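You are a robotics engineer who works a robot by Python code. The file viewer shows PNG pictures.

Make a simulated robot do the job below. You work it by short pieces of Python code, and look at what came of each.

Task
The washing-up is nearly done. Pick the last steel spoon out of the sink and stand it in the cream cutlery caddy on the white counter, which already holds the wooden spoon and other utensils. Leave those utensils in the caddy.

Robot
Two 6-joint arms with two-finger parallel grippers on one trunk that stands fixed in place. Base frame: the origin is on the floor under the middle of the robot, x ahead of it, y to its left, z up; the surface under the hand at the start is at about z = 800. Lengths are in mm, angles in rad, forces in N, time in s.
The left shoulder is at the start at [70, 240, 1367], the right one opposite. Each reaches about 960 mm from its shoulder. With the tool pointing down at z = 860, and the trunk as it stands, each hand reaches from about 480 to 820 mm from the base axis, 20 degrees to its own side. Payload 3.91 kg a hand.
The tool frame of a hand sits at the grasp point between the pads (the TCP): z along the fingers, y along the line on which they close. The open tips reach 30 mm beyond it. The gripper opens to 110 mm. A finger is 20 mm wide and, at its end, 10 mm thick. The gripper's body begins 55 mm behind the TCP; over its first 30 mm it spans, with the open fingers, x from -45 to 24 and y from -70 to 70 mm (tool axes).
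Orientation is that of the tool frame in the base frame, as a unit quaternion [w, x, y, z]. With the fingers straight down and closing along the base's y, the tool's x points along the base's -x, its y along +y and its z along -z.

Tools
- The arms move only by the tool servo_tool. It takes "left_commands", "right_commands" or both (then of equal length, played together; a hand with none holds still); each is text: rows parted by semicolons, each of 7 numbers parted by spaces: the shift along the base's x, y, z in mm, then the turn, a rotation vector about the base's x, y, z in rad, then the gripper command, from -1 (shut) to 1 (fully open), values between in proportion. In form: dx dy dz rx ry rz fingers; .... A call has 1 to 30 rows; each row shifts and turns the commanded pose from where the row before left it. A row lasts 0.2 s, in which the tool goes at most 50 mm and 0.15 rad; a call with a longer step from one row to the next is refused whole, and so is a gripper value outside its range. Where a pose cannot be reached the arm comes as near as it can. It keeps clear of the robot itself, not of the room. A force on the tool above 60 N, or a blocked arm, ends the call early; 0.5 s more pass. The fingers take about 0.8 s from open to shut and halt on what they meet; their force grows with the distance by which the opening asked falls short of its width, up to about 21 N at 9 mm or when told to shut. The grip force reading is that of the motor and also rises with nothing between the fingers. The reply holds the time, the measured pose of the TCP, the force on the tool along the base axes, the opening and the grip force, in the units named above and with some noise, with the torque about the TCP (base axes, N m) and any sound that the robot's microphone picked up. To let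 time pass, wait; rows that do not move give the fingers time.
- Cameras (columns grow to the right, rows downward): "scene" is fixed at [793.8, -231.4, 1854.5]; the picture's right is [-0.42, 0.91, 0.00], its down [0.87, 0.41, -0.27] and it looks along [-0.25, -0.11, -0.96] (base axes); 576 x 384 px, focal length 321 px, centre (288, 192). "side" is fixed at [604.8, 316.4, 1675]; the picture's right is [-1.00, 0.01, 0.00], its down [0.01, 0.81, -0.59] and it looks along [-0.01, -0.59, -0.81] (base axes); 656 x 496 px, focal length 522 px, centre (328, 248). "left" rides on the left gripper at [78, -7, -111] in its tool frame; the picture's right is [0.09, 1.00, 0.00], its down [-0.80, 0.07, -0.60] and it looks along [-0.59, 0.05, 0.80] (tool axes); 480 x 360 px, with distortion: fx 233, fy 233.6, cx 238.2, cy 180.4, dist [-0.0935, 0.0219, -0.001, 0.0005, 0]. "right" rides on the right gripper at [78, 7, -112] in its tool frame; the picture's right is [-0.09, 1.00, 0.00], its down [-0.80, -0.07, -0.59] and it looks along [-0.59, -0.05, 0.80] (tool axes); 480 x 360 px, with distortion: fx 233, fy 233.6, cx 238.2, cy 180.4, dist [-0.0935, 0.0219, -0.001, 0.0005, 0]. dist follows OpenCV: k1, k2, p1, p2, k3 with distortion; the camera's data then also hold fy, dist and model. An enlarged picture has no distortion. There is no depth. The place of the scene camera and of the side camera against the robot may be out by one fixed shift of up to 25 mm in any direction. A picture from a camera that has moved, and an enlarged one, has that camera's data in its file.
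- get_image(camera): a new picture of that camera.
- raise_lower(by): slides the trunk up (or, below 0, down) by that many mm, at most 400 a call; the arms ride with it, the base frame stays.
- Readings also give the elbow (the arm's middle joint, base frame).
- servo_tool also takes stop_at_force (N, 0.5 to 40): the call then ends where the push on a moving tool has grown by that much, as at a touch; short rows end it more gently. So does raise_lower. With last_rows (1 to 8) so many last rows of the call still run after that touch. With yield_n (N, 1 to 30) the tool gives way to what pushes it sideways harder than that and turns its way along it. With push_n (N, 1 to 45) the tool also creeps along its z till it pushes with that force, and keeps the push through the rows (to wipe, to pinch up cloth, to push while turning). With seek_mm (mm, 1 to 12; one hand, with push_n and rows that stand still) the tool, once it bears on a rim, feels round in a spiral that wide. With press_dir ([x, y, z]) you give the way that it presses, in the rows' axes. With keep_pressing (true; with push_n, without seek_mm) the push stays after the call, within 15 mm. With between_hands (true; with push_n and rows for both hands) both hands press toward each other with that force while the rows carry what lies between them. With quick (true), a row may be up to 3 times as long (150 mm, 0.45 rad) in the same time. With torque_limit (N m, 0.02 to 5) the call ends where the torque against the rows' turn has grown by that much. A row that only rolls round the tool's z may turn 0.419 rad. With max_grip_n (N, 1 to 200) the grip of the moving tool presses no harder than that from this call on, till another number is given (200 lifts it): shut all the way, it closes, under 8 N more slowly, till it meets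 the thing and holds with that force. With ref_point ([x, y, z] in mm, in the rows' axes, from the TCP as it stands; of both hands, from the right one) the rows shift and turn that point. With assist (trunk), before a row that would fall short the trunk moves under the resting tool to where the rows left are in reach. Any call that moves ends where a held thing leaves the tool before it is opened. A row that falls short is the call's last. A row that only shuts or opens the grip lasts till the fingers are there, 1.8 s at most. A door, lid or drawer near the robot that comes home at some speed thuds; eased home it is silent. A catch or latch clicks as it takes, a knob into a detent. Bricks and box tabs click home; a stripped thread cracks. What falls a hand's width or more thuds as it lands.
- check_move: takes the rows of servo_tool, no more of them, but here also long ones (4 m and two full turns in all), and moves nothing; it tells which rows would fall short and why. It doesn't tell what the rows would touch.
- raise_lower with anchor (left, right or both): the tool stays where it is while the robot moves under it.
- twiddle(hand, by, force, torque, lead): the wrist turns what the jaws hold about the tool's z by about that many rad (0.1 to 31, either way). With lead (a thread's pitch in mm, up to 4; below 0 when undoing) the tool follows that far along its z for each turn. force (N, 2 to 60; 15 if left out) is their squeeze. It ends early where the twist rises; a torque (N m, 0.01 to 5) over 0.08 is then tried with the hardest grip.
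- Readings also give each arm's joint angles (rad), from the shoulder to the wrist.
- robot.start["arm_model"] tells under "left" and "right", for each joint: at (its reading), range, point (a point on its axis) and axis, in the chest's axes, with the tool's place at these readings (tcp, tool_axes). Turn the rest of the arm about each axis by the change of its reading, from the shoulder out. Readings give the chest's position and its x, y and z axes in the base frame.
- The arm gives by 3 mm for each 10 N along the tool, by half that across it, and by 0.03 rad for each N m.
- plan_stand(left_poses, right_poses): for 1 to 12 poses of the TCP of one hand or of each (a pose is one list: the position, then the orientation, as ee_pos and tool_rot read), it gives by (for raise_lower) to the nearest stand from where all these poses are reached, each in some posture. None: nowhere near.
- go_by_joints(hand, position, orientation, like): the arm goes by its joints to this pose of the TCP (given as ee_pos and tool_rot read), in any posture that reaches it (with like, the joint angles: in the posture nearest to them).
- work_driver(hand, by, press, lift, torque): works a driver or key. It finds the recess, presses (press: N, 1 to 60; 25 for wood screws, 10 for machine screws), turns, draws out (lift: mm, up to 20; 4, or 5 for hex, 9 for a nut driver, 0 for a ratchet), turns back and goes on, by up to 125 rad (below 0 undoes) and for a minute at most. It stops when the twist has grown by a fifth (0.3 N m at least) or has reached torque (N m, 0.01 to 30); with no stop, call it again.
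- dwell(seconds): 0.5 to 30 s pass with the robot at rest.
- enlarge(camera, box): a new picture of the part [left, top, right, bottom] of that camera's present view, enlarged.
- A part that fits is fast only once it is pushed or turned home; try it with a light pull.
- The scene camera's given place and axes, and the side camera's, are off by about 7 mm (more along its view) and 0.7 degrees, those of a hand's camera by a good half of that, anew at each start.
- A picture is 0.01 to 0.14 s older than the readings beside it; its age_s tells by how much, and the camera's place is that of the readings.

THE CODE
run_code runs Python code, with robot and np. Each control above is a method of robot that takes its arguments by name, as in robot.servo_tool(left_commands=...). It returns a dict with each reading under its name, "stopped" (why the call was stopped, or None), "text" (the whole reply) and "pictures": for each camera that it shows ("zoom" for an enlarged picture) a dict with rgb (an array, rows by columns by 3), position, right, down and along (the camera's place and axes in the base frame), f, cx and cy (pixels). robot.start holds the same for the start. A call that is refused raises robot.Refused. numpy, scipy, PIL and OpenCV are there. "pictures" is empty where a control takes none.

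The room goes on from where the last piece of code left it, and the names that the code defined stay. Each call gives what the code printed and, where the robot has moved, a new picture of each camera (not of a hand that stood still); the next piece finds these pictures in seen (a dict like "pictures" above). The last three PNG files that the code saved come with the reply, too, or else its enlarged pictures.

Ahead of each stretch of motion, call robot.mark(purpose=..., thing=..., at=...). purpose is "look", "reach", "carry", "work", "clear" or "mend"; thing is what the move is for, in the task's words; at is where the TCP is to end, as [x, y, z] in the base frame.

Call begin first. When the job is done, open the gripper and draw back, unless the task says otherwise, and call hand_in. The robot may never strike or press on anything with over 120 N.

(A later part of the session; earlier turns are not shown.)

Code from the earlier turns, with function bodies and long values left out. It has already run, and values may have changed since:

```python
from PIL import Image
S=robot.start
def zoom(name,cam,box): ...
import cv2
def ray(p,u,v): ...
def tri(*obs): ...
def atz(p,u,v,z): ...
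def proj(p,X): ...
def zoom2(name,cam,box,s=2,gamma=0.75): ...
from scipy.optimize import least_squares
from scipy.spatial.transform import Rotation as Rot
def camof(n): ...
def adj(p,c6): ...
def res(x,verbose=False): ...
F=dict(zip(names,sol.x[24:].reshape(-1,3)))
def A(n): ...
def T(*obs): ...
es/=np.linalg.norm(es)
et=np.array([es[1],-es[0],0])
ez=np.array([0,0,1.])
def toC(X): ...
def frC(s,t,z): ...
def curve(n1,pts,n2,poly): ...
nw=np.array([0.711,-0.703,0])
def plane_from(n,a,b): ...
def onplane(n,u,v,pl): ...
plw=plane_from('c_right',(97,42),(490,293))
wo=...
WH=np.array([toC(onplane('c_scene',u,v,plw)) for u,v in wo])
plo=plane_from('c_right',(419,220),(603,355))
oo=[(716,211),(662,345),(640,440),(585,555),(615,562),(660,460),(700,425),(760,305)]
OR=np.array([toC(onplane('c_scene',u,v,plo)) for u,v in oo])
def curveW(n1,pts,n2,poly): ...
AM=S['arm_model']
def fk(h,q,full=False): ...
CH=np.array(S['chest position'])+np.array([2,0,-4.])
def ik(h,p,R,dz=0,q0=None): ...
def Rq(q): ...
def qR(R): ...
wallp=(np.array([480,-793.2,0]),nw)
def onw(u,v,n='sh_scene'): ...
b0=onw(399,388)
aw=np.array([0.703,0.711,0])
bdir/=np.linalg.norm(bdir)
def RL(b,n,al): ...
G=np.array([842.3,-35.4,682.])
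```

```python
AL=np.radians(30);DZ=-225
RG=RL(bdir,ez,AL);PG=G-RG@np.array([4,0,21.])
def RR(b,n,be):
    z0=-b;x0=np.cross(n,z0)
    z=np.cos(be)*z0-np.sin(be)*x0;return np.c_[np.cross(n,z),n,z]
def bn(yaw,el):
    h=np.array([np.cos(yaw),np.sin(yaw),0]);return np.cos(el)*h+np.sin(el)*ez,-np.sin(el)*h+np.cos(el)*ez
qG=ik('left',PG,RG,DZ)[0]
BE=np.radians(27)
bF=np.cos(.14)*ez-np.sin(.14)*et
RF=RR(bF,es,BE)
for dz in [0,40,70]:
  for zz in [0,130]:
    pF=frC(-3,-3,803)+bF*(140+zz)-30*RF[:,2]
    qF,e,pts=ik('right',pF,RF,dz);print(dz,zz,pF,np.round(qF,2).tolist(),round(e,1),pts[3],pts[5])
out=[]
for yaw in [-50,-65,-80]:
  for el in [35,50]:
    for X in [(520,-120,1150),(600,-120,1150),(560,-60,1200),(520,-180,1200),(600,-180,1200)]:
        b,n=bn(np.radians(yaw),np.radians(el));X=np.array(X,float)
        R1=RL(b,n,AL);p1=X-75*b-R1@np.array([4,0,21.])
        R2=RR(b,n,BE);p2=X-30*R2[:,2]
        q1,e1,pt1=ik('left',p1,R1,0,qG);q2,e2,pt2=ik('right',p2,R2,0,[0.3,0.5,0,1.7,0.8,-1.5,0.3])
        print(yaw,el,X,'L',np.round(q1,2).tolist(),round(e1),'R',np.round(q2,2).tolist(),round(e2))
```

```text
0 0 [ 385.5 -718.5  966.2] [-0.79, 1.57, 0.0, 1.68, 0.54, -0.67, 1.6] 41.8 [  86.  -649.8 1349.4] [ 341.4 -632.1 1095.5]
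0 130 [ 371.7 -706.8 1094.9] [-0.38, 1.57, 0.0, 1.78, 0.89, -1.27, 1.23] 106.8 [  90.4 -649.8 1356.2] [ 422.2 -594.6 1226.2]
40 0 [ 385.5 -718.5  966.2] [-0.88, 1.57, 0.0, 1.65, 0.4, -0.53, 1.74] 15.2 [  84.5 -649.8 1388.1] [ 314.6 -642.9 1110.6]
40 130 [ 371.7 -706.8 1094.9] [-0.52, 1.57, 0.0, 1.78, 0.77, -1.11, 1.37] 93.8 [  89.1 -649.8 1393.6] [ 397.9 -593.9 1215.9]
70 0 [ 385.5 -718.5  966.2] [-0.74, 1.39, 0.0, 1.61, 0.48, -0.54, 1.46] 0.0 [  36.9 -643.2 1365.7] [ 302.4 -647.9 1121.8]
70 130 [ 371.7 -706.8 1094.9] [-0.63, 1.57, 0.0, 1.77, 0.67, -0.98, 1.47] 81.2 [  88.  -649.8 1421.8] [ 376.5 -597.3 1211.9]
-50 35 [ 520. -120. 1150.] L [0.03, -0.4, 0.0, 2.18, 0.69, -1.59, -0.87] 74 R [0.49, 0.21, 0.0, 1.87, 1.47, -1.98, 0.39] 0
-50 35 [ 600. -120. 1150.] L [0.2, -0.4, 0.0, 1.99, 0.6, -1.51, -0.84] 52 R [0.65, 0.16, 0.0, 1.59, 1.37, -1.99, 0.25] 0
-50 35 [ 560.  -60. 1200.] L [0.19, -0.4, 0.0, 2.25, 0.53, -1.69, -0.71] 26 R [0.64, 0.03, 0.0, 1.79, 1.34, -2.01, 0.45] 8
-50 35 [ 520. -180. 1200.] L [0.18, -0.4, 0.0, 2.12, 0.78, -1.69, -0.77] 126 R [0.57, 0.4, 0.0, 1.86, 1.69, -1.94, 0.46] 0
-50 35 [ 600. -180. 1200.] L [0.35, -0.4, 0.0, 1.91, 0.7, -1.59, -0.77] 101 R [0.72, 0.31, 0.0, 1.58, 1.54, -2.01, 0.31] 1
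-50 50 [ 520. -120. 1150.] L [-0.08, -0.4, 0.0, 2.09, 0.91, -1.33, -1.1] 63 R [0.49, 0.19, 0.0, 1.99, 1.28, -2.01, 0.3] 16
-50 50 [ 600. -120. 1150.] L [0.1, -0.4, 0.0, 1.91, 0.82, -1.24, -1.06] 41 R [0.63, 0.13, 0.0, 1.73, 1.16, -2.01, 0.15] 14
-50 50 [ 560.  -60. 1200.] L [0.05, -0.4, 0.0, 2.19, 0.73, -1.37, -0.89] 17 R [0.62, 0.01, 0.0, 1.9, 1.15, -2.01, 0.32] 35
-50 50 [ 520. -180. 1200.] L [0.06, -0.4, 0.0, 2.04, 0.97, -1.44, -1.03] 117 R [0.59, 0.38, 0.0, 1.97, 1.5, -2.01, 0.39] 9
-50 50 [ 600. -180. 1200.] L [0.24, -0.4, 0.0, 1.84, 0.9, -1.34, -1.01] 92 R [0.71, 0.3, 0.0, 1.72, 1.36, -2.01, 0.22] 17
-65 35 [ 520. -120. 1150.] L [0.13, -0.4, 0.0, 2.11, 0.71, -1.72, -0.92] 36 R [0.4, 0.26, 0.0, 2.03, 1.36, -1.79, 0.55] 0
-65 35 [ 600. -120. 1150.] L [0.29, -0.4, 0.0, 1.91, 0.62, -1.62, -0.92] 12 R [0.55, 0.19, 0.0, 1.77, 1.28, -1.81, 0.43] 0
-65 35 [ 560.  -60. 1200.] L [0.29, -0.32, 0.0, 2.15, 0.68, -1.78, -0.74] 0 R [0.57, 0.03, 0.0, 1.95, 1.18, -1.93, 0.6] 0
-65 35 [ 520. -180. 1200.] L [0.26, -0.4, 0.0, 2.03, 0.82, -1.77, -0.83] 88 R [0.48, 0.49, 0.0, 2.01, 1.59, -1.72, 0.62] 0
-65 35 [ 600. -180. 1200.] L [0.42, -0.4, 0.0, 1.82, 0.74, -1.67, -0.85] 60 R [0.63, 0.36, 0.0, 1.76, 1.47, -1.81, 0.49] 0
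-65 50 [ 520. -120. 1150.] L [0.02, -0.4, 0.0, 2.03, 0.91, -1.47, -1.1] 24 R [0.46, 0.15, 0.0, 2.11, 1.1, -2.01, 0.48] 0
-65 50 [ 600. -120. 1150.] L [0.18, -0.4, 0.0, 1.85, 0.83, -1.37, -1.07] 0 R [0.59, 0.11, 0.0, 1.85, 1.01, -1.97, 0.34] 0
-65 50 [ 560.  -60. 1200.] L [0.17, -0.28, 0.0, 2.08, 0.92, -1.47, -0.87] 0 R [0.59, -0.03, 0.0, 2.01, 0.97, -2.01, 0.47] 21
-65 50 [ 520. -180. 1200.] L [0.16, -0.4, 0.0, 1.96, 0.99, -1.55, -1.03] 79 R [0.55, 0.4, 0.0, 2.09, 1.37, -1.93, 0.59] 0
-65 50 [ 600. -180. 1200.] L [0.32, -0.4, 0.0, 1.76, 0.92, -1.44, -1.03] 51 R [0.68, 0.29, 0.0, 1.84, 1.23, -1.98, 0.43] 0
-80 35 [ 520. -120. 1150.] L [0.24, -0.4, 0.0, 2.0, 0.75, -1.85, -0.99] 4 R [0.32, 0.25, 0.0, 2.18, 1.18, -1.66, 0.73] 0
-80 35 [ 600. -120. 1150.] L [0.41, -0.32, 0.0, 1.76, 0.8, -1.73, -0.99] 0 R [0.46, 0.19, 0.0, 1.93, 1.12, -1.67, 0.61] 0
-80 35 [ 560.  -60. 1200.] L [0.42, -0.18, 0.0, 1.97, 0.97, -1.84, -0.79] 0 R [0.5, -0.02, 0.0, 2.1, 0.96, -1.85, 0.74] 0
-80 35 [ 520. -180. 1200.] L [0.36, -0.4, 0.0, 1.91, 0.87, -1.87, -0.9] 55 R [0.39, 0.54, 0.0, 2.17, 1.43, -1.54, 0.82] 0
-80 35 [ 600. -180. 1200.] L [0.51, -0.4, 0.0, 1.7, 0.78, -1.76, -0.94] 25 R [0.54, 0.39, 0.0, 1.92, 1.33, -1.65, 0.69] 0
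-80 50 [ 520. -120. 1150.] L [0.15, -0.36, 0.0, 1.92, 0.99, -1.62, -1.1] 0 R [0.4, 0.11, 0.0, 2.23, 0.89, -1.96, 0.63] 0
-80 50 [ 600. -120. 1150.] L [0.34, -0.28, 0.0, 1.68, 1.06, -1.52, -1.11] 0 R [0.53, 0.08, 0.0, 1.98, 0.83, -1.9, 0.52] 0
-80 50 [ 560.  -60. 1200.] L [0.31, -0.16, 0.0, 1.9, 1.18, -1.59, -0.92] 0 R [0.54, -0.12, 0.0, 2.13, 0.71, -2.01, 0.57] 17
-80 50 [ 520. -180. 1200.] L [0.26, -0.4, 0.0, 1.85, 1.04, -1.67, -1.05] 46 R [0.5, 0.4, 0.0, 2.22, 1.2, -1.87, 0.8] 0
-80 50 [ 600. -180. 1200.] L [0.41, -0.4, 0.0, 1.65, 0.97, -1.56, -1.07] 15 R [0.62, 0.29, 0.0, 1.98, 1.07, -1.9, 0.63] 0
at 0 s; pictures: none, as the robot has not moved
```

```python
def unit(v): v=np.array(v,float);return v/np.linalg.norm(v)
for be in [25,32]:
 for lean in [5,15]:
  for ny in [0,-20,-40]:
    bF=unit(ez-np.tan(np.radians(lean))*et+0.05*es);n0=np.array([np.cos(np.radians(ny)),np.sin(np.radians(ny)),0]);nF=unit(n0-bF*(n0@bF))
    RF=RR(bF,nF,np.radians(be));s=''
    for dz in [0,50]:
      for zz in [0,135]:
        pF=frC(-3,-3,803)+bF*(143+zz)-30*RF[:,2]
        qF,e,pts=ik('right',pF,RF,dz,[0.3,0.8,0,1.7,0.8,-1.0,2.0]);s+=f"\n    dz{dz} up{zz} {np.round(qF,2).tolist()} e{e:.0f} wrist {pts[5]} C{toC(pts[5])}"
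    print(be,lean,ny,s)
```

```text
25 5 0 
    dz0 up0 [-0.28, 1.24, 0.0, 1.66, 0.68, -1.37, 1.79] e0 wrist [ 401.8 -617.5 1134.9] C[  84.6  -92.8 1134.9]
    dz0 up135 [-0.28, 1.57, 0.0, 1.77, 0.99, -1.51, 1.9] e28 wrist [ 434.4 -597.8 1260.9] C[ 120.7  -80.7 1260.9]
    dz50 up0 [-0.21, 1.07, 0.0, 1.57, 0.53, -1.36, 1.69] e0 wrist [ 401.8 -617.5 1134.9] C[  84.6  -92.8 1134.9]
    dz50 up135 [-0.41, 1.57, 0.0, 1.76, 0.94, -1.35, 1.97] e16 wrist [ 417.6 -600.2 1262.8] C[ 108.   -92.  1262.8]
25 5 -20 
    dz0 up0 [-0.09, 1.1, 0.0, 1.57, 0.6, -1.61, 1.95] e0 wrist [ 433.5 -622.9 1136.5] C[ 100.9  -65.1 1136.5]
    dz0 up135 [-0.26, 1.57, 0.0, 1.74, 1.06, -1.57, 2.17] e7 wrist [ 438.  -609.1 1268.6] C[ 114.4  -70.7 1268.6]
    dz50 up0 [-0.06, 0.98, 0.0, 1.49, 0.48, -1.56, 1.89] e0 wrist [ 433.5 -622.9 1136.5] C[ 100.9  -65.1 1136.5]
    dz50 up135 [-0.21, 1.4, 0.0, 1.72, 0.89, -1.59, 2.12] e0 wrist [ 428.9 -610.2 1270.8] C[ 107.7  -76.8 1270.8]
25 5 -40 
    dz0 up0 [0.06, 1.02, 0.0, 1.46, 0.56, -1.77, 2.15] e0 wrist [ 461.5 -638.9 1139. ] C[ 106.9  -33.4 1139. ]
    dz0 up135 [-0.51, 1.84, 0.0, 1.65, 1.4, -1.37, 2.52] e0 wrist [ 456.9 -626.2 1273.3] C[ 113.6  -45.2 1273.3]
    dz50 up0 [0.07, 0.92, 0.0, 1.37, 0.46, -1.7, 2.11] e0 wrist [ 461.5 -638.9 1139. ] C[ 106.9  -33.4 1139. ]
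    dz50 up135 [0.03, 1.2, 0.0, 1.61, 0.77, -1.87, 2.25] e0 wrist [ 456.9 -626.2 1273.3] C[ 113.6  -45.2 1273.3]
25 15 0 
    dz0 up0 [-0.58, 1.41, 0.0, 1.81, 0.54, -1.18, 2.19] e0 wrist [ 356.8 -581.5 1114.1] C[  82.8 -150.4 1114.1]
    dz0 up135 [-0.42, 1.57, 0.0, 1.98, 0.74, -1.58, 2.22] e55 wrist [ 399.4 -524.5 1218.9] C[ 153.9 -154.8 1218.9]
    dz50 up0 [-0.4, 1.12, 0.0, 1.71, 0.37, -1.24, 1.97] e0 wrist [ 356.8 -581.5 1114.1] C[  82.8 -150.4 1114.1]
    dz50 up135 [-0.56, 1.57, 0.0, 1.96, 0.66, -1.42, 2.31] e39 wrist [ 377.5 -531.8 1222. ] C[ 134.1 -166.8 1222. ]
25 15 -20 
    dz0 up0 [-0.33, 1.22, 0.0, 1.74, 0.56, -1.44, 2.25] e0 wrist [ 388.2 -585.9 1120.4] C[  99.8 -123.6 1120.4]
    dz0 up135 [-0.37, 1.57, 0.0, 1.93, 0.87, -1.62, 2.46] e38 wrist [ 412.2 -542.2 1234. ] C[ 148.6 -133.7 1234. ]
    dz50 up0 [-0.26, 1.04, 0.0, 1.65, 0.4, -1.43, 2.14] e0 wrist [ 388.2 -585.9 1120.4] C[  99.8 -123.6 1120.4]
    dz50 up135 [-0.5, 1.57, 0.0, 1.91, 0.81, -1.47, 2.53] e23 wrist [ 392.9 -547.7 1238.2] C[ 132.  -144.8 1238.2]
25 15 -40 
    dz0 up0 [-0.18, 1.13, 0.0, 1.66, 0.6, -1.61, 2.42] e0 wrist [ 416.4 -601.3 1128.5] C[ 106.4  -92.1 1128.5]
    dz0 up135 [-0.32, 1.57, 0.0, 1.86, 1.02, -1.65, 2.7] e24 wrist [ 424.4 -566.2 1248.7] C[ 138.2 -108.8 1248.7]
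    dz50 up0 [-0.14, 0.99, 0.0, 1.57, 0.46, -1.57, 2.35] e0 wrist [ 416.4 -601.3 1128.5] C[ 106.4  -92.1 1128.5]
    dz50 up135 [-0.45, 1.57, 0.0, 1.85, 0.98, -1.5, 2.76] e11 wrist [ 407.2 -570.  1253.3] C[ 124.2 -119.4 1253.3]
32 5 0 
    dz0 up0 [-0.25, 1.16, 0.0, 1.69, 0.48, -1.45, 1.8] e0 wrist [ 402.3 -595.2 1119.9] C[ 101.8 -106.9 1119.9]
    dz0 up135 [-0.32, 1.57, 0.0, 1.83, 0.85, -1.54, 1.99] e22 wrist [ 425.7 -575.3 1246.2] C[ 132.2 -101.9 1246.2]
    dz50 up0 [-0.2, 1.01, 0.0, 1.6, 0.34, -1.41, 1.72] e0 wrist [ 402.3 -595.2 1119.9] C[ 101.8 -106.9 1119.9]
    dz50 up135 [-0.45, 1.57, 0.0, 1.82, 0.8, -1.39, 2.07] e8 wrist [ 407.9 -579.4 1250.3] C[ 117.5 -112.8 1250.3]
32 5 -20 
    dz0 up0 [-0.05, 1.01, 0.0, 1.58, 0.4, -1.7, 1.92] e0 wrist [ 442.  -602.  1121.9] C[ 122.4  -72.2 1121.9]
    dz0 up135 [-0.13, 1.4, 0.0, 1.78, 0.81, -1.77, 2.11] e0 wrist [ 437.4 -589.3 1256.2] C[ 129.1  -83.9 1256.2]
    dz50 up0 [-0.03, 0.91, 0.0, 1.49, 0.29, -1.63, 1.88] e0 wrist [ 442.  -602.  1121.9] C[ 122.4  -72.2 1121.9]
    dz50 up135 [-0.09, 1.23, 0.0, 1.74, 0.63, -1.78, 2.04] e0 wrist [ 437.4 -589.3 1256.2] C[ 129.1  -83.9 1256.2]
32 5 -40 
    dz0 up0 [0.11, 0.93, 0.0, 1.44, 0.36, -1.87, 2.09] e0 wrist [ 477.1 -622.1 1125. ] C[ 129.8  -32.4 1125. ]
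    dz0 up135 [-0.66, 1.99, 0.0, 1.64, 1.44, -1.32, 2.61] e0 wrist [ 472.5 -609.4 1259.3] C[ 136.5  -44.2 1259.3]
    dz50 up0 [0.12, 0.85, 0.0, 1.35, 0.27, -1.78, 2.07] e0 wrist [ 477.1 -622.1 1125. ] C[ 129.8  -32.4 1125. ]
    dz50 up135 [0.11, 1.08, 0.0, 1.6, 0.53, -2.01, 2.16] e0 wrist [ 472.  -609.5 1259.4] C[ 136.1  -44.5 1259.4]
32 15 0 
    dz0 up0 [-0.45, 1.22, 0.0, 1.82, 0.32, -1.36, 2.09] e0 wrist [ 358.9 -561.  1096.8] C[  99.8 -162.1 1096.8]
    dz0 up135 [-0.47, 1.57, 0.0, 2.03, 0.61, -1.62, 2.31] e43 wrist [ 385.1 -508.7 1203.5] C[ 156.6 -175.9 1203.5]
    dz50 up0 [-0.36, 1.02, 0.0, 1.72, 0.17, -1.33, 1.95] e0 wrist [ 358.9 -561.  1096.8] C[  99.8 -162.1 1096.8]
    dz50 up135 [-0.61, 1.57, 0.0, 2.0, 0.54, -1.47, 2.4] e26 wrist [ 363.6 -518.  1210.2] C[ 135.6 -186.4 1210.2]
32 15 -20 
    dz0 up0 [-0.24, 1.08, 0.0, 1.74, 0.34, -1.59, 2.17] e0 wrist [ 398.4 -566.5 1104.8] C[ 121.1 -128.4 1104.8]
    dz0 up135 [-0.4, 1.57, 0.0, 1.97, 0.78, -1.67, 2.51] e23 wrist [ 403.  -528.7 1223.3] C[ 153.  -149.3 1223.3]
    dz50 up0 [-0.2, 0.94, 0.0, 1.64, 0.2, -1.53, 2.1] e0 wrist [ 398.4 -566.5 1104.8] C[ 121.1 -128.4 1104.8]
    dz50 up135 [-0.53, 1.57, 0.0, 1.95, 0.73, -1.52, 2.59] e7 wrist [ 384.2 -535.5 1230.6] C[ 135.6 -159.3 1230.6]
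32 15 -40 
    dz0 up0 [-0.08, 1.01, 0.0, 1.63, 0.39, -1.76, 2.34] e0 wrist [ 433.7 -585.9 1114.9] C[ 129.3  -89.  1114.9]
    dz0 up135 [-0.34, 1.57, 0.0, 1.89, 0.96, -1.71, 2.73] e6 wrist [ 419.4 -556.2 1242. ] C[ 142.7 -119.1 1242. ]
    dz50 up0 [-0.06, 0.9, 0.0, 1.54, 0.27, -1.69, 2.3] e0 wrist [ 433.7 -585.9 1114.9] C[ 129.3  -89.  1114.9]
    dz50 up135 [-0.26, 1.33, 0.0, 1.86, 0.74, -1.78, 2.61] e0 wrist [ 411.3 -558.3 1245.2] C[ 135.8 -123.9 1245.2]
at 0 s; pictures: none, as the robot has not moved
```

```python
pR=np.array(S['right_ee_pos']);R_=Rq(S['right_tool_rot'])
for u,v in [(727,85),(645,178),(575,105),(660,10),(10,375),(20,160)]:
    X=onplane('k_side',u,v,(pR+[0,7,0],np.array([0,1.,0])));print((u,v),R_.T@(X-pR))
q=zoom2('b_scene','scene',[330,240,435,350])
im=q['rgb'].copy()
for c in [(110,-22,-128),(110,8,-128),(92,-22,-106),(92,8,-106),(0,70,-55),(0,-70,-55),(0,0,30)]:
    X=PG+RG@np.array(c,float);print(c,X)
    cv2.circle(im,tuple(int(a) for a in proj(A('b_scene'),X)),6,(255,0,0),-1)
    X[2]=790;cv2.circle(im,tuple(int(a) for a in proj(A('b_scene'),X)),6,(0,255,0),2)
Image.fromarray(im).save('b_scene.png')
```

```text
(727, 85) [ 101.5    7.  -123.8]
(645, 178) [  89.     7.  -102.5]
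(575, 105) [  70.     7.  -119.2]
(660, 10) [  83.2    7.  -140.3]
(10, 375) [-43.8   7.  -54.3]
(20, 160) [ -47.8    7.  -106.1]
(110, -22, -128) [680.3   8.3 758. ]
(110, 8, -128) [691.9  36.  758. ]
(92, -22, -106) [704.9  -1.9 748. ]
(92, 8, -106) [716.4  25.8 748. ]
(0, 70, -55) [837.4  42.5 749.8]
(0, -70, -55) [783.5 -86.7 749.8]
(0, 0, 30) [849.7 -38.5 676.2]
at 0 s; pictures: b_scene.png
```

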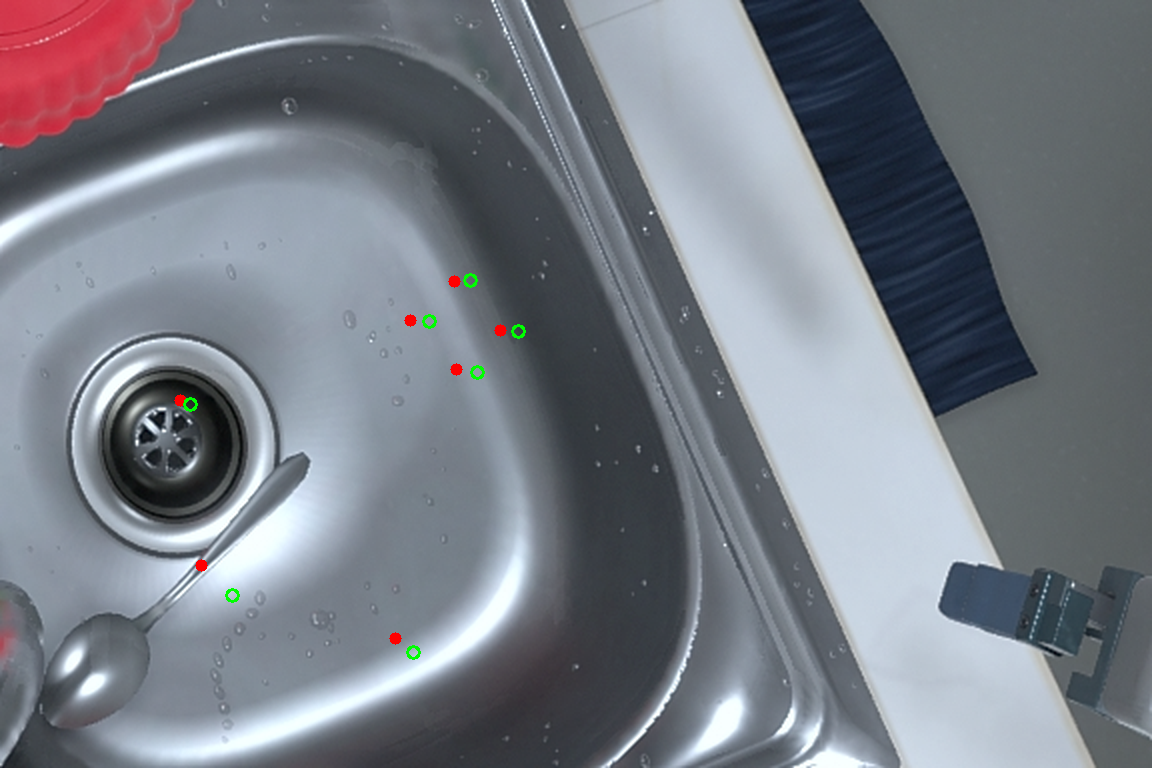

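```python
from scipy.interpolate import CubicSpline
from scipy.spatial.transform import RotationSpline, Slerp
def gv(mm): return float(np.clip(mm/55-1,-1,1))
def path(wps,N,ease=True):
    # wps: list of (p,R,opening); smooth curve through them, eased at both ends
    Pp=np.array([w[0] for w in wps],float);Rs=Rot.from_matrix(np.array([w[1] for w in wps]));g=np.array([w[2] for w in wps],float)
    d=np.maximum(np.linalg.norm(np.diff(Pp,axis=0),axis=1),300*(Rs[1:]*Rs[:-1].inv()).magnitude())+1e-6
    u=np.r_[0,np.cumsum(d)]/d.sum();t=np.linspace(0,1,N+1)
    if ease:
        tt=np.linspace(0,1,1001);v=np.clip(np.minimum(tt,1-tt)/0.25,0,1);c=np.cumsum(v);t=np.interp(t,tt,(c-c[0])/(c[-1]-c[0]))
    t=np.clip(t,0,1);u[-1]=1
    if len(wps)==2: pp=Pp[0]+np.outer(t,Pp[1]-Pp[0]);rr=Slerp(u,Rs)(t)
    else: pp=CubicSpline(u,Pp,bc_type='natural')(t);rr=RotationSpline(u,Rs)(t)
    return pp,rr,np.interp(t,u,g)
def rows(pa):
    pp,rr,g=pa;dp=np.diff(pp,axis=0);dr=(rr[1:]*rr[:-1].inv()).as_rotvec()
    return '; '.join(' '.join(f'{x:.2f}' for x in a)+' '+' '.join(f'{x:.5f}' for x in b)+f' {gv(c):.3f}' for a,b,c in zip(dp,dr,g[1:]))
def steps(pa):
    pp,rr,g=pa;return round(np.linalg.norm(np.diff(pp,axis=0),axis=1).max(),1),round((rr[1:]*rr[:-1].inv()).magnitude().max(),3)
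def pose(r,h): return np.array(r[h+'_ee_pos'],float),Rq(r[h+'_tool_rot'])
def simu(h,pa,dz,q0,every=2):
    q=q0
    for i,(p,R) in enumerate(zip(pa[0],pa[1].as_matrix())):
        q,e,pts=ik(h,p,R,dz,q)
        if i%every==0 or i==len(pa[0])-1: print(' ',i,p,np.round(q,2).tolist(),round(e,1),'elbow',pts[3],'wrist',pts[5])
DZ=-230;DZH=50
bH,nH=bn(np.radians(-76),np.radians(36));XH=np.array([600,-75,1185.]);BE=np.radians(33)
RLH=RL(bH,nH,AL);PLH=XH-76*bH-RLH@np.array([4,0,21.])
RRH=RR(bH,nH,BE);PRH=XH-30*RRH[:,2]
print('handover L',np.round(ik('left',PLH,RLH,DZH,qG)[0],2).tolist(),'R',np.round(ik('right',PRH,RRH,DZH,[0.3,0.5,0,1.7,0.8,-1.5,0.3])[0],2).tolist())
PRW=PRH-110*RRH[:,2]-DZH*ez
pl=path([(*pose(S,'left'),110),(PG+(50-DZ)*ez,RG,36)],13)
pr=path([(*pose(S,'right'),110),(PRW,RRH,50)],13)
print(steps(pl),steps(pr))
simu('left',pl,0,S['left_joint angles']);simu('right',pr,0,S['right_joint angles'])
print(robot.check_move(left_commands=rows(pl),right_commands=rows(pr))['text'])
print(robot.plan_stand(left_poses=[list(PG)+qR(RG)])['text'])
```

```text
handover L [0.35, -0.21, 0.0, 1.82, 0.89, -1.66, -0.95] R [0.42, 0.03, 0.0, 1.96, 0.95, -1.67, 0.52]
(np.float64(30.2), np.float64(0.067)) (np.float64(42.4), np.float64(0.108))
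  0 [725.  240.2 980.7] [0.78, 0.0, 0.0, 1.08, -0.0, -1.87, -0.0] 0.0 elbow [ 375.1  240.  1085.5] wrist [ 725.4  240.2 1170.7]
  2 [732.  222.9 980.8] [0.78, -0.03, 0.0, 1.08, -0.01, -1.83, -0.01] 0.0 elbow [ 375.7  229.  1086.4] wrist [ 726.2  224.2 1170.7]
  4 [752.1 173.5 981.1] [0.79, -0.1, 0.0, 1.05, -0.05, -1.72, -0.04] 0.0 elbow [ 377.4  198.9 1091.2] wrist [ 728.7  179.5 1169.5]
  6 [774.8 117.6 981.4] [0.81, -0.18, 0.0, 0.99, -0.08, -1.58, -0.07] 0.0 elbow [ 379.8  167.8 1100.6] wrist [ 732.3  130.1 1166.1]
  8 [797.5  61.6 981.7] [0.85, -0.24, 0.0, 0.89, -0.11, -1.41, -0.1] 0.0 elbow [ 384.2  140.6 1115.1] wrist [ 737.    82.1 1160.6]
  10 [820.1   5.9 982. ] [0.9, -0.3, 0.0, 0.74, -0.12, -1.23, -0.12] 0.0 elbow [ 392.4  118.1 1136.8] wrist [ 743.    35.5 1153.1]
  12 [834.1 -28.4 982.2] [0.96, -0.33, 0.0, 0.61, -0.12, -1.09, -0.14] 0.0 elbow [ 401.1  106.7 1156.6] wrist [ 747.5    7.4 1147.5]
  13 [835.8 -32.7 982.2] [0.97, -0.33, 0.0, 0.59, -0.12, -1.07, -0.14] 0.0 elbow [ 402.4  105.4 1159.6] wrist [ 748.1    3.9 1146.7]
  0 [ 421.7 -551.2 1059.5] [-0.25, 1.49, 0.0, 1.9, 1.42, -1.36, 0.34] 0.0 elbow [  83.2 -648.5 1326.7] wrist [ 421.7 -551.2 1249.5]
  2 [ 429.8 -528.  1068.7] [-0.15, 1.4, 0.0, 1.92, 1.41, -1.44, 0.35] 0.0 elbow [  81.3 -644.  1292.3] wrist [ 424.7 -539.6 1258.3]
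  4 [ 452.8 -461.9 1094.8] [0.04, 1.21, 0.0, 1.98, 1.44, -1.56, 0.42] 0.0 elbow [  97.5 -624.2 1221.4] wrist [ 433.4 -506.3 1278.5]
  6 [ 478.9 -386.9 1124.4] [0.19, 1.01, 0.0, 2.03, 1.45, -1.62, 0.53] 0.0 elbow [ 134.2 -587.7 1154.3] wrist [ 443.8 -466.3 1293.5]
  8 [ 505.  -311.9 1154.1] [0.31, 0.8, 0.0, 2.07, 1.43, -1.63, 0.63] 0.0 elbow [ 179.2 -533.6 1097.2] wrist [ 455.5 -422.4 1300.5]
  10 [ 531.  -237.3 1183.6] [0.39, 0.57, 0.0, 2.09, 1.36, -1.61, 0.7] 0.0 elbow [ 223.3 -460.  1051.5] wrist [ 469.  -373.4 1300.8]
  12 [ 547.  -191.3 1201.8] [0.43, 0.41, 0.0, 2.09, 1.3, -1.59, 0.71] 0.0 elbow [ 246.2 -405.  1030.2] wrist [ 478.5 -340.  1298.2]
  13 [ 549.  -185.6 1204. ] [0.43, 0.39, 0.0, 2.09, 1.29, -1.59, 0.71] 0.0 elbow [ 248.6 -397.7 1027.9] wrist [ 479.8 -335.7 1297.7]
every row is in reach
by: -500.0
at 0 s; pictures: scene, side
```

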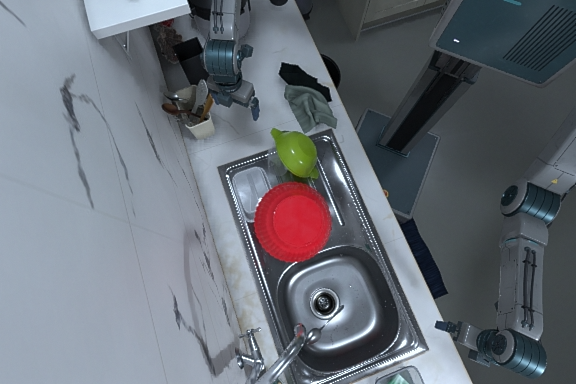

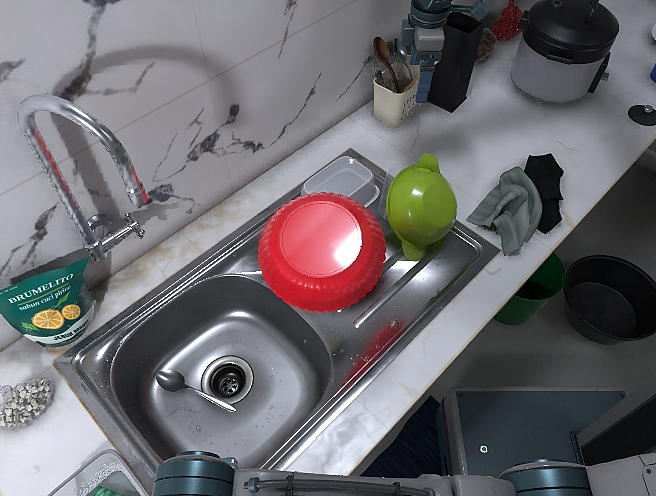

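```python
p0,R0=pose(S,'right')
for fr in [0.4,0.6]:
  Rw=Slerp([0,1],Rot.from_matrix([R0,RRH]))(fr).as_matrix()
  for pw in [(520,-420,1230),(540,-400,1240),(560,-380,1250),(580,-350,1250),(560,-420,1240)]:
    q,e,pts=ik('right',np.array(pw,float),Rw,0,[0.3,1.0,0,2,1.4,-1.6,0.5]);print(fr,pw,np.round(q,2).tolist(),round(e),'lowered elbow',pts[3]+DZ*ez,'wrist',pts[5]+DZ*ez)
for d in [215,230,245]:
    pl2=path([(*pose(S,'left'),110),(PG+(50+d)*ez,RG,36)],13)
    print(d,robot.check_move(left_commands=rows(pl2)+'; 0 0 -25 0 0 0 0; 0 0 -25 0 0 0 0; 0 0 -8 0 0 0 0')['text'])
```

```text
0.4 (520, -420, 1230) [0.58, 0.9, 0.0, 1.88, 1.45, -2.0, 0.55] 0 lowered elbow [ 228.8 -562.4  933.7] wrist [ 488.6 -491.2 1173.3]
0.4 (540, -400, 1240) [0.63, 0.84, 0.0, 1.87, 1.41, -2.01, 0.57] 11 lowered elbow [ 250.2 -544.   923. ] wrist [ 497.5 -478.  1177. ]
0.4 (560, -380, 1250) [0.67, 0.76, 0.0, 1.86, 1.36, -2.01, 0.58] 22 lowered elbow [ 271.7 -523.8  914.2] wrist [ 508.1 -465.  1180.1]
0.4 (580, -350, 1250) [0.69, 0.66, 0.0, 1.86, 1.28, -2.01, 0.58] 32 lowered elbow [ 294.2 -493.1  898.7] wrist [ 522.  -442.1 1173.5]
0.4 (560, -420, 1240) [0.66, 0.83, 0.0, 1.79, 1.37, -2.01, 0.49] 14 lowered elbow [ 258.2 -541.4  926.2] wrist [ 515.  -498.3 1175.6]
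0.6 (520, -420, 1230) [0.45, 1.06, 0.0, 1.87, 1.68, -1.68, 0.5] 0 lowered elbow [ 177.7 -597.6  962.1] wrist [ 474.1 -522.6 1153.2]
0.6 (540, -400, 1240) [0.57, 0.92, 0.0, 1.84, 1.57, -1.81, 0.55] 0 lowered elbow [ 223.2 -565.1  933.6] wrist [ 494.1 -502.6 1163.2]
0.6 (560, -380, 1250) [0.66, 0.79, 0.0, 1.82, 1.48, -1.91, 0.58] 0 lowered elbow [ 264.  -532.   918.2] wrist [ 514.1 -482.6 1173.2]
0.6 (580, -350, 1250) [0.71, 0.66, 0.0, 1.8, 1.37, -1.98, 0.6] 0 lowered elbow [ 299.2 -492.   902.5] wrist [ 534.1 -452.6 1173.2]
0.6 (560, -420, 1240) [0.61, 0.88, 0.0, 1.75, 1.53, -1.86, 0.48] 0 lowered elbow [ 238.6 -557.2  933.2] wrist [ 514.1 -522.6 1163.2]
215 left hand would fall short: row 16 (row 16: joint 3 at its end (1 is at the shoulder); short by 5.0 mm and 0.0 rad; the last pose is in reach with the trunk moved by -50.0 mm; with assist the robot looks for a place from which the rows are in reach)
230 every row is in reach
245 every row is in reach
at 0 s; pictures: scene, side
```

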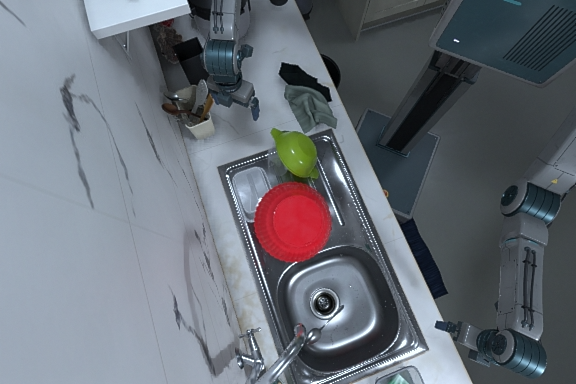

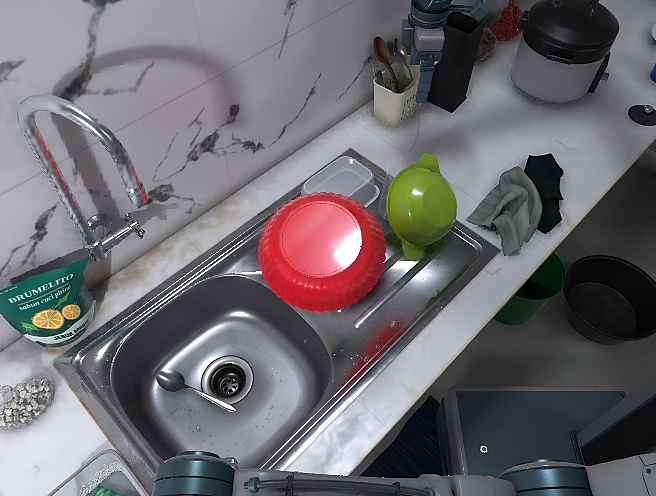

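```python
def segd(p,a,b):
    t=np.clip((p-a)@(b-a)/((b-a)@(b-a)),0,1);return np.linalg.norm(p-a-t*(b-a))
def shelfd(X):
    s,t,z=toC(X);return np.linalg.norm([max(0,s-103),max(0,-96-t),max(0,1343-z)])
col=np.array([394,-453,928.]);colc=np.array([410,-390,850.])
for fr in [0.6,0.75]:
  Rw=Slerp([0,1],Rot.from_matrix([R0,RRH]))(fr).as_matrix()
  for pw in [(440,-380,1230),(460,-380,1230),(480,-380,1230),(470,-400,1230),(490,-400,1230),(480,-380,1250),(500,-380,1250)]:
    q,e,pts=ik('right',np.array(pw,float),Rw,0,[0.3,1.0,0,2,1.4,-1.6,0.5]);L=pts+DZ*ez
    print(fr,pw,np.round(q,2).tolist(),round(e),'elbow',L[3],'wrist',L[5],'col',round(segd(col,L[3],L[5])),'shelf',round(min(shelfd(x) for x in np.linspace(pts[3],pts[5],20))),'tip',(pw+30*Rw[:,2]+DZ*ez))
print('start shelf',min(shelfd(x) for x in np.linspace([86.7,-650,1353],[421,-551,1250],20)))
zoom2('g_side','side',[370,135,570,270]);zoom2('g_scene','scene',[250,105,370,190]);
```

```text
0.6 (440, -380, 1230) [0.07, 1.57, 0.0, 2.13, 1.99, -1.15, 0.51] 11 elbow [  91.8 -649.8 1135. ] wrist [ 407.3 -476.7 1156.6] col 230 shelf 111 tip [ 447.2 -363.8  975.8]
0.6 (460, -380, 1230) [0.16, 1.42, 0.0, 2.1, 1.89, -1.27, 0.55] 0 elbow [ 101.5 -645.3 1076.7] wrist [ 414.1 -482.6 1153.2] col 222 shelf 104 tip [ 467.2 -363.8  975.8]
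0.6 (480, -380, 1230) [0.33, 1.18, 0.0, 2.05, 1.75, -1.52, 0.61] 0 elbow [ 141.3 -619.5  993.3] wrist [ 434.1 -482.6 1153.2] col 196 shelf 98 tip [ 487.2 -363.8  975.8]
0.6 (470, -400, 1230) [0.17, 1.42, 0.0, 2.04, 1.91, -1.29, 0.49] 0 elbow [ 102.1 -645.1 1075.8] wrist [ 424.1 -502.6 1153.2] col 226 shelf 85 tip [ 477.2 -383.8  975.8]
0.6 (490, -400, 1230) [0.34, 1.19, 0.0, 1.99, 1.76, -1.53, 0.55] 0 elbow [ 141.6 -620.4  996.2] wrist [ 444.1 -502.6 1153.2] col 201 shelf 80 tip [ 497.2 -383.8  975.8]
0.6 (480, -380, 1250) [0.39, 1.17, 0.0, 2.04, 1.77, -1.57, 0.64] 0 elbow [ 152.  -617.4  993.6] wrist [ 434.1 -482.6 1173.2] col 206 shelf 97 tip [ 487.2 -363.8  995.8]
0.6 (500, -380, 1250) [0.48, 1.04, 0.0, 1.99, 1.68, -1.7, 0.65] 0 elbow [ 186.  -593.6  959.1] wrist [ 454.1 -482.6 1173.2] col 178 shelf 94 tip [ 507.2 -363.8  995.8]
0.75 (440, -380, 1230) [0.02, 1.57, 0.0, 2.08, 2.13, -1.06, 0.38] 26 elbow [  91.8 -649.8 1134. ] wrist [ 416.2 -492.4 1140.8] col 217 shelf 96 tip [ 448.8 -360.5  978.9]
0.75 (460, -380, 1230) [0.01, 1.57, 0.0, 2.06, 2.13, -1.02, 0.36] 12 elbow [  91.8 -649.8 1133.8] wrist [ 419.2 -498.6 1136.8] col 215 shelf 90 tip [ 468.8 -360.5  978.9]
0.75 (480, -380, 1230) [0.1, 1.43, 0.0, 2.04, 2.01, -1.12, 0.43] 0 elbow [  97.7 -645.9 1079. ] wrist [ 424.3 -503.2 1133.5] col 210 shelf 85 tip [ 488.8 -360.5  978.9]
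0.75 (470, -400, 1230) [0.01, 1.57, 0.0, 1.99, 2.17, -1.05, 0.29] 11 elbow [  91.8 -649.8 1133.7] wrist [ 428.2 -519.8 1136.3] col 221 shelf 70 tip [ 478.8 -380.5  978.9]
0.75 (490, -400, 1230) [0.13, 1.4, 0.0, 1.97, 2.01, -1.18, 0.39] 0 elbow [ 101.1 -643.9 1066.9] wrist [ 434.3 -523.2 1133.5] col 215 shelf 66 tip [ 498.8 -380.5  978.9]
0.75 (480, -380, 1250) [0.17, 1.42, 0.0, 2.04, 2.02, -1.17, 0.46] 0 elbow [ 102.1 -645.2 1075.9] wrist [ 424.3 -503.2 1153.5] col 226 shelf 85 tip [ 488.8 -360.5  998.9]
0.75 (500, -380, 1250) [0.34, 1.19, 0.0, 1.98, 1.86, -1.4, 0.55] 0 elbow [ 141.8 -620.5  996.4] wrist [ 444.3 -503.2 1153.5] col 201 shelf 80 tip [ 508.8 -360.5  998.9]
start shelf 94.58912939583715
at 0 s; pictures: g_side.png, g_scene.png
```

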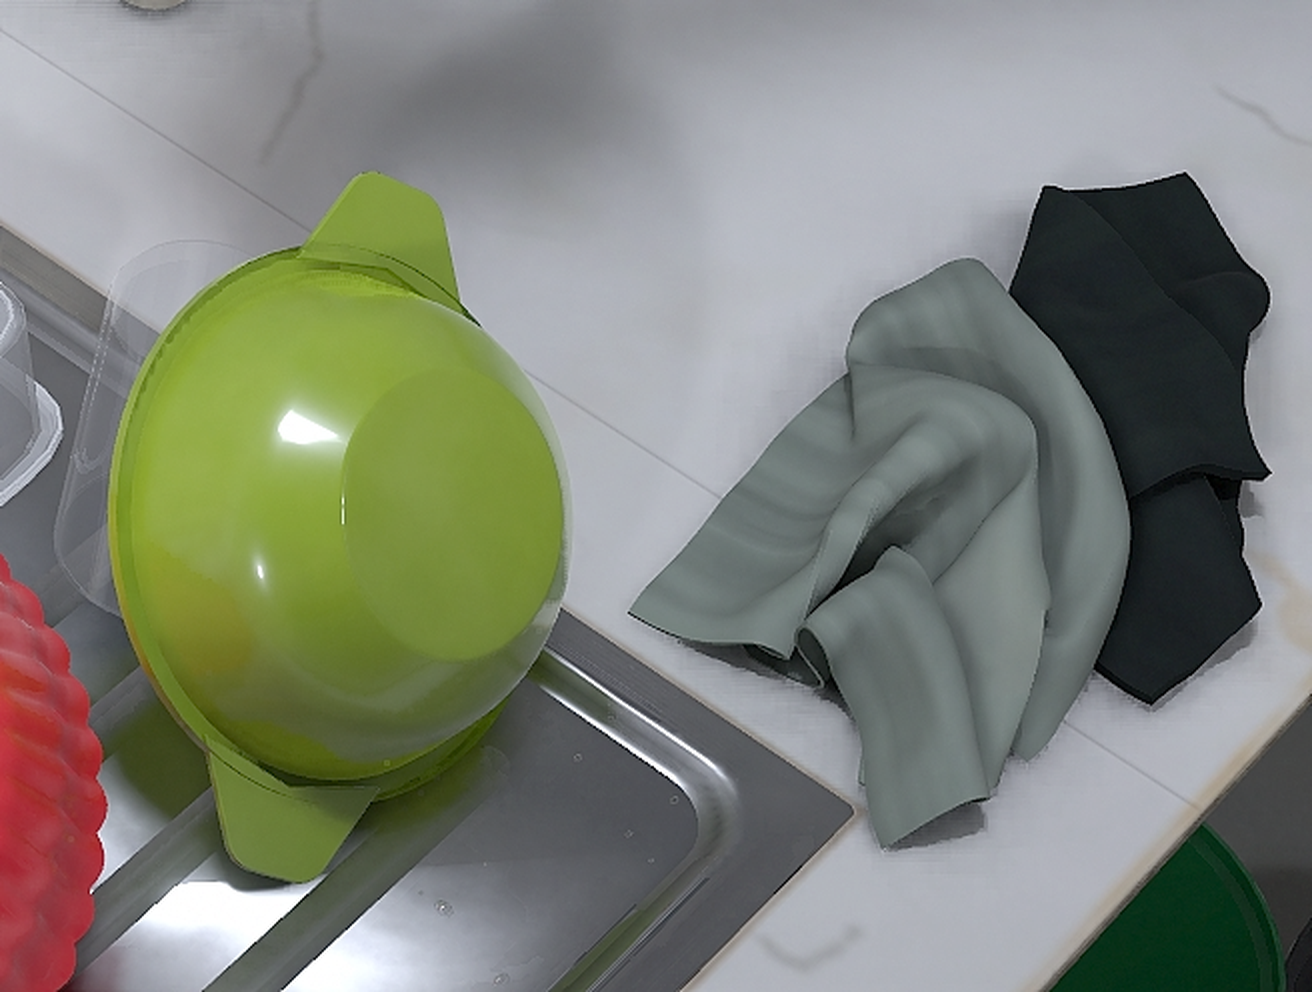

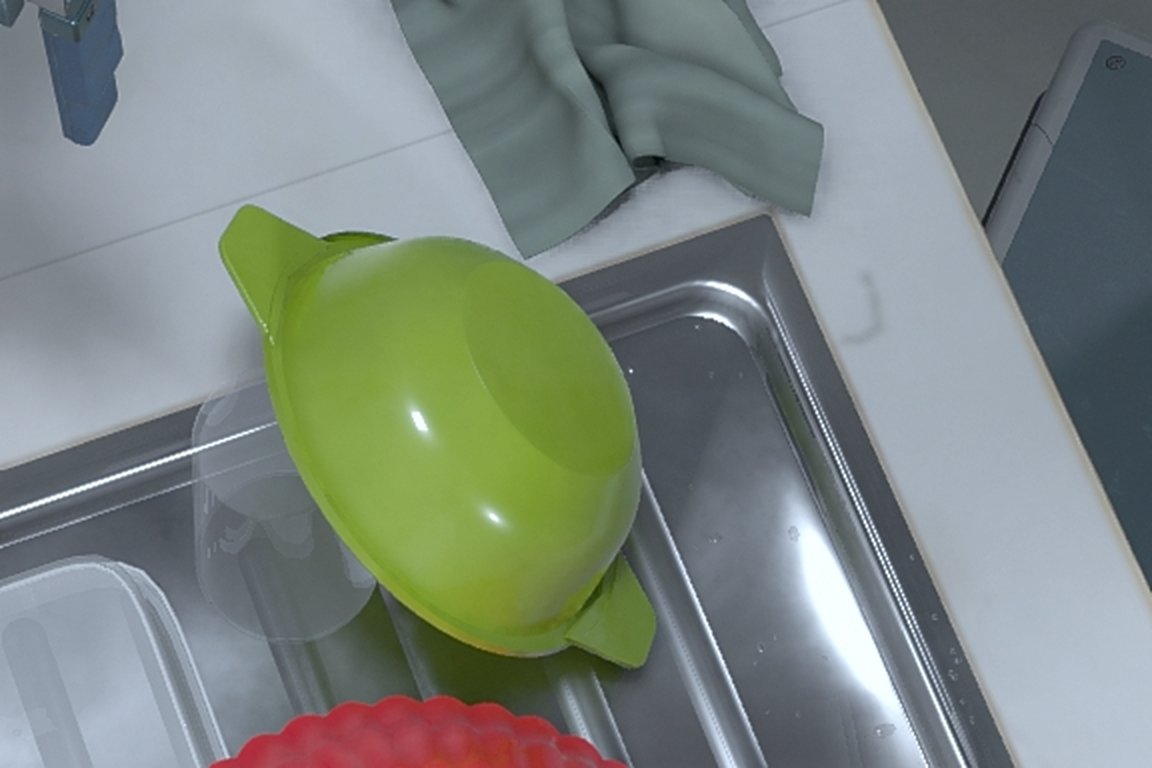

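```python
print('colander',T(('g_side',372,173),('g_scene',221,247)),T(('g_side',300,258),('g_scene',271,343)))
Rw=Slerp([0,1],Rot.from_matrix([R0,RRH]))(0.6).as_matrix();Pw=np.array([476,-372,1245.])
Rm=Slerp([0,1],Rot.from_matrix([R0,RRH]))(0.22).as_matrix()
pr=path([(p0,R0,110),(np.array([443,-460,1135.]),Rm,80),(Pw,Rw,46)],13)
pl=path([(*pose(S,'left'),110),(PG+(50-DZ)*ez,RG,36)],13)
q=S['right_joint angles']
for p,R in zip(pr[0],pr[1].as_matrix()):
    q,e,pts=ik('right',p,R,0,q);print(p,np.round(q,2).tolist(),round(e,1),'elbow',pts[3],'shelf',round(min(shelfd(x) for x in np.linspace(pts[3],pts[5],20))))
print(steps(pr),robot.check_move(left_commands=rows(pl),right_commands=rows(pr))['text'])
```

```text
colander (array([ 397.3, -462.3,  918.7]), array([1.2, 1.2])) (array([ 421.5, -431.7,  912.3]), array([0.3, 0.3]))
[ 421.7 -551.2 1059.5] [-0.25, 1.49, 0.0, 1.9, 1.42, -1.36, 0.34] 0.0 elbow [  83.2 -648.5 1326.7] shelf 98
[ 422.4 -547.8 1062. ] [-0.25, 1.49, 0.0, 1.91, 1.43, -1.36, 0.34] 0.0 elbow [  83.7 -648.6 1328.5] shelf 96
[ 424.5 -537.9 1069.6] [-0.23, 1.5, 0.0, 1.92, 1.45, -1.36, 0.36] 0.0 elbow [  84.7 -648.8 1330.5] shelf 93
[ 428.  -521.4 1082.2] [-0.18, 1.48, 0.0, 1.95, 1.47, -1.39, 0.38] 0.0 elbow [  84.8 -648.1 1323.3] shelf 90
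[ 432.6 -500.6 1098.7] [-0.11, 1.43, 0.0, 1.98, 1.49, -1.44, 0.41] 0.0 elbow [  85.9 -646.  1305.5] shelf 89
[ 437.5 -480.2 1116. ] [-0.03, 1.38, 0.0, 2.01, 1.51, -1.5, 0.44] 0.0 elbow [  89.9 -642.8 1287. ] shelf 91
[ 442.8 -460.8 1134.2] [0.04, 1.34, 0.0, 2.03, 1.54, -1.54, 0.47] 0.0 elbow [  96.1 -639.3 1271.7] shelf 93
[ 448.4 -442.6 1153.3] [0.11, 1.31, 0.0, 2.05, 1.58, -1.56, 0.51] 0.0 elbow [ 103.5 -636.1 1260.9] shelf 95
[ 454.4 -425.4 1173.4] [0.17, 1.28, 0.0, 2.06, 1.62, -1.56, 0.54] 0.0 elbow [ 111.4 -633.1 1252.5] shelf 97
[ 460.6 -409.  1194.2] [0.23, 1.26, 0.0, 2.06, 1.67, -1.56, 0.57] 0.0 elbow [ 120.5 -629.8 1244.6] shelf 99
[ 467.  -393.4 1215.2] [0.29, 1.22, 0.0, 2.07, 1.71, -1.56, 0.6] 0.0 elbow [ 131.1 -625.6 1235.9] shelf 101
[ 472.  -381.4 1231.8] [0.34, 1.19, 0.0, 2.07, 1.74, -1.55, 0.63] 0.0 elbow [ 140.9 -621.3 1228.2] shelf 103
[ 475.  -374.3 1241.7] [0.37, 1.17, 0.0, 2.07, 1.75, -1.55, 0.65] 0.0 elbow [ 147.6 -618.2 1223.2] shelf 104
[ 476. -372. 1245.] [0.38, 1.17, 0.0, 2.07, 1.76, -1.55, 0.66] 0.0 elbow [ 150.  -617.1 1221.4] shelf 105
(np.float64(27.2), np.float64(0.079)) every row is in reach
at 0 s; pictures: scene, side
```

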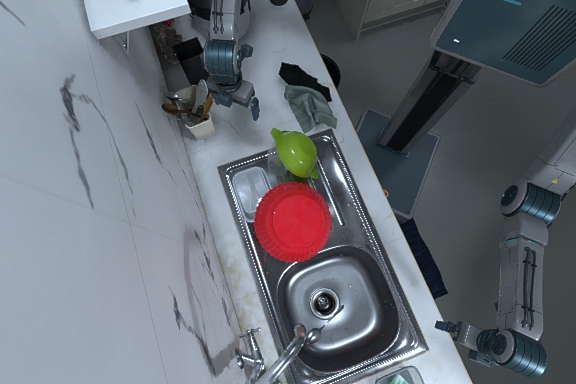

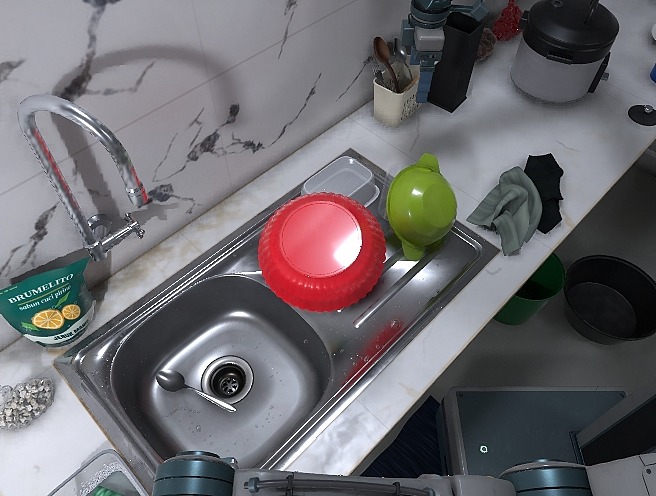

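```python
robot.mark(purpose='reach',thing='steel spoon in the sink',at=[float(x) for x in PG.round(1)])
r=robot.servo_tool(left_commands=rows(pl),right_commands=rows(pr));print(r['text'])
zoom2('c3_side','side',[350,32,470,130],gamma=0.65);zoom2('c3_scene','scene',[150,76,246,140],gamma=0.65);
```

```text
clock: 4.1
left_ee_pos: [835.4, -33.0, 982.9]
left_tool_rot: [0.255, 0.187, 0.947, -0.049]
left_wrist_force: [0.2, 0.0, -0.5]
left_ft_torque: [0.01, 0.0, -0.02]
left_opening: 37.1
left_grip_force: 0.1
left_joint angles: [0.951, -0.335, 0.0, 0.628, -0.126, -1.08, -0.136]
left_elbow: [393.5, 103.0, 1157.0]
right_ee_pos: [473.2, -371.3, 1248.4]
right_tool_rot: [0.121, 0.015, 0.95, 0.286]
right_wrist_force: [1.1, -0.1, -0.6]
right_ft_torque: [0.0, 0.01, 0.0]
right_opening: 47.1
right_grip_force: 0.0
right_joint angles: [0.374, 1.183, 0.0, 2.086, 1.766, -1.541, 0.665]
right_elbow: [143.6, -621.3, 1229.9]
left joints allow a turn about the tool's z of: [2.793, -3.142]
right joints allow a turn about the tool's z of: [2.269, -3.665]
trunk travel left (down, up): [-862.0, 78.0]
chest position: [4.5, -3.2, 1366.5]
chest axes: [[1.0, 0.0, -0.003], [0.0, 1.0, 0.002], [0.003, -0.002, 1.0]]
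at 4 s; pictures: scene, right, left, side, c3_side.png, c3_scene.png
```

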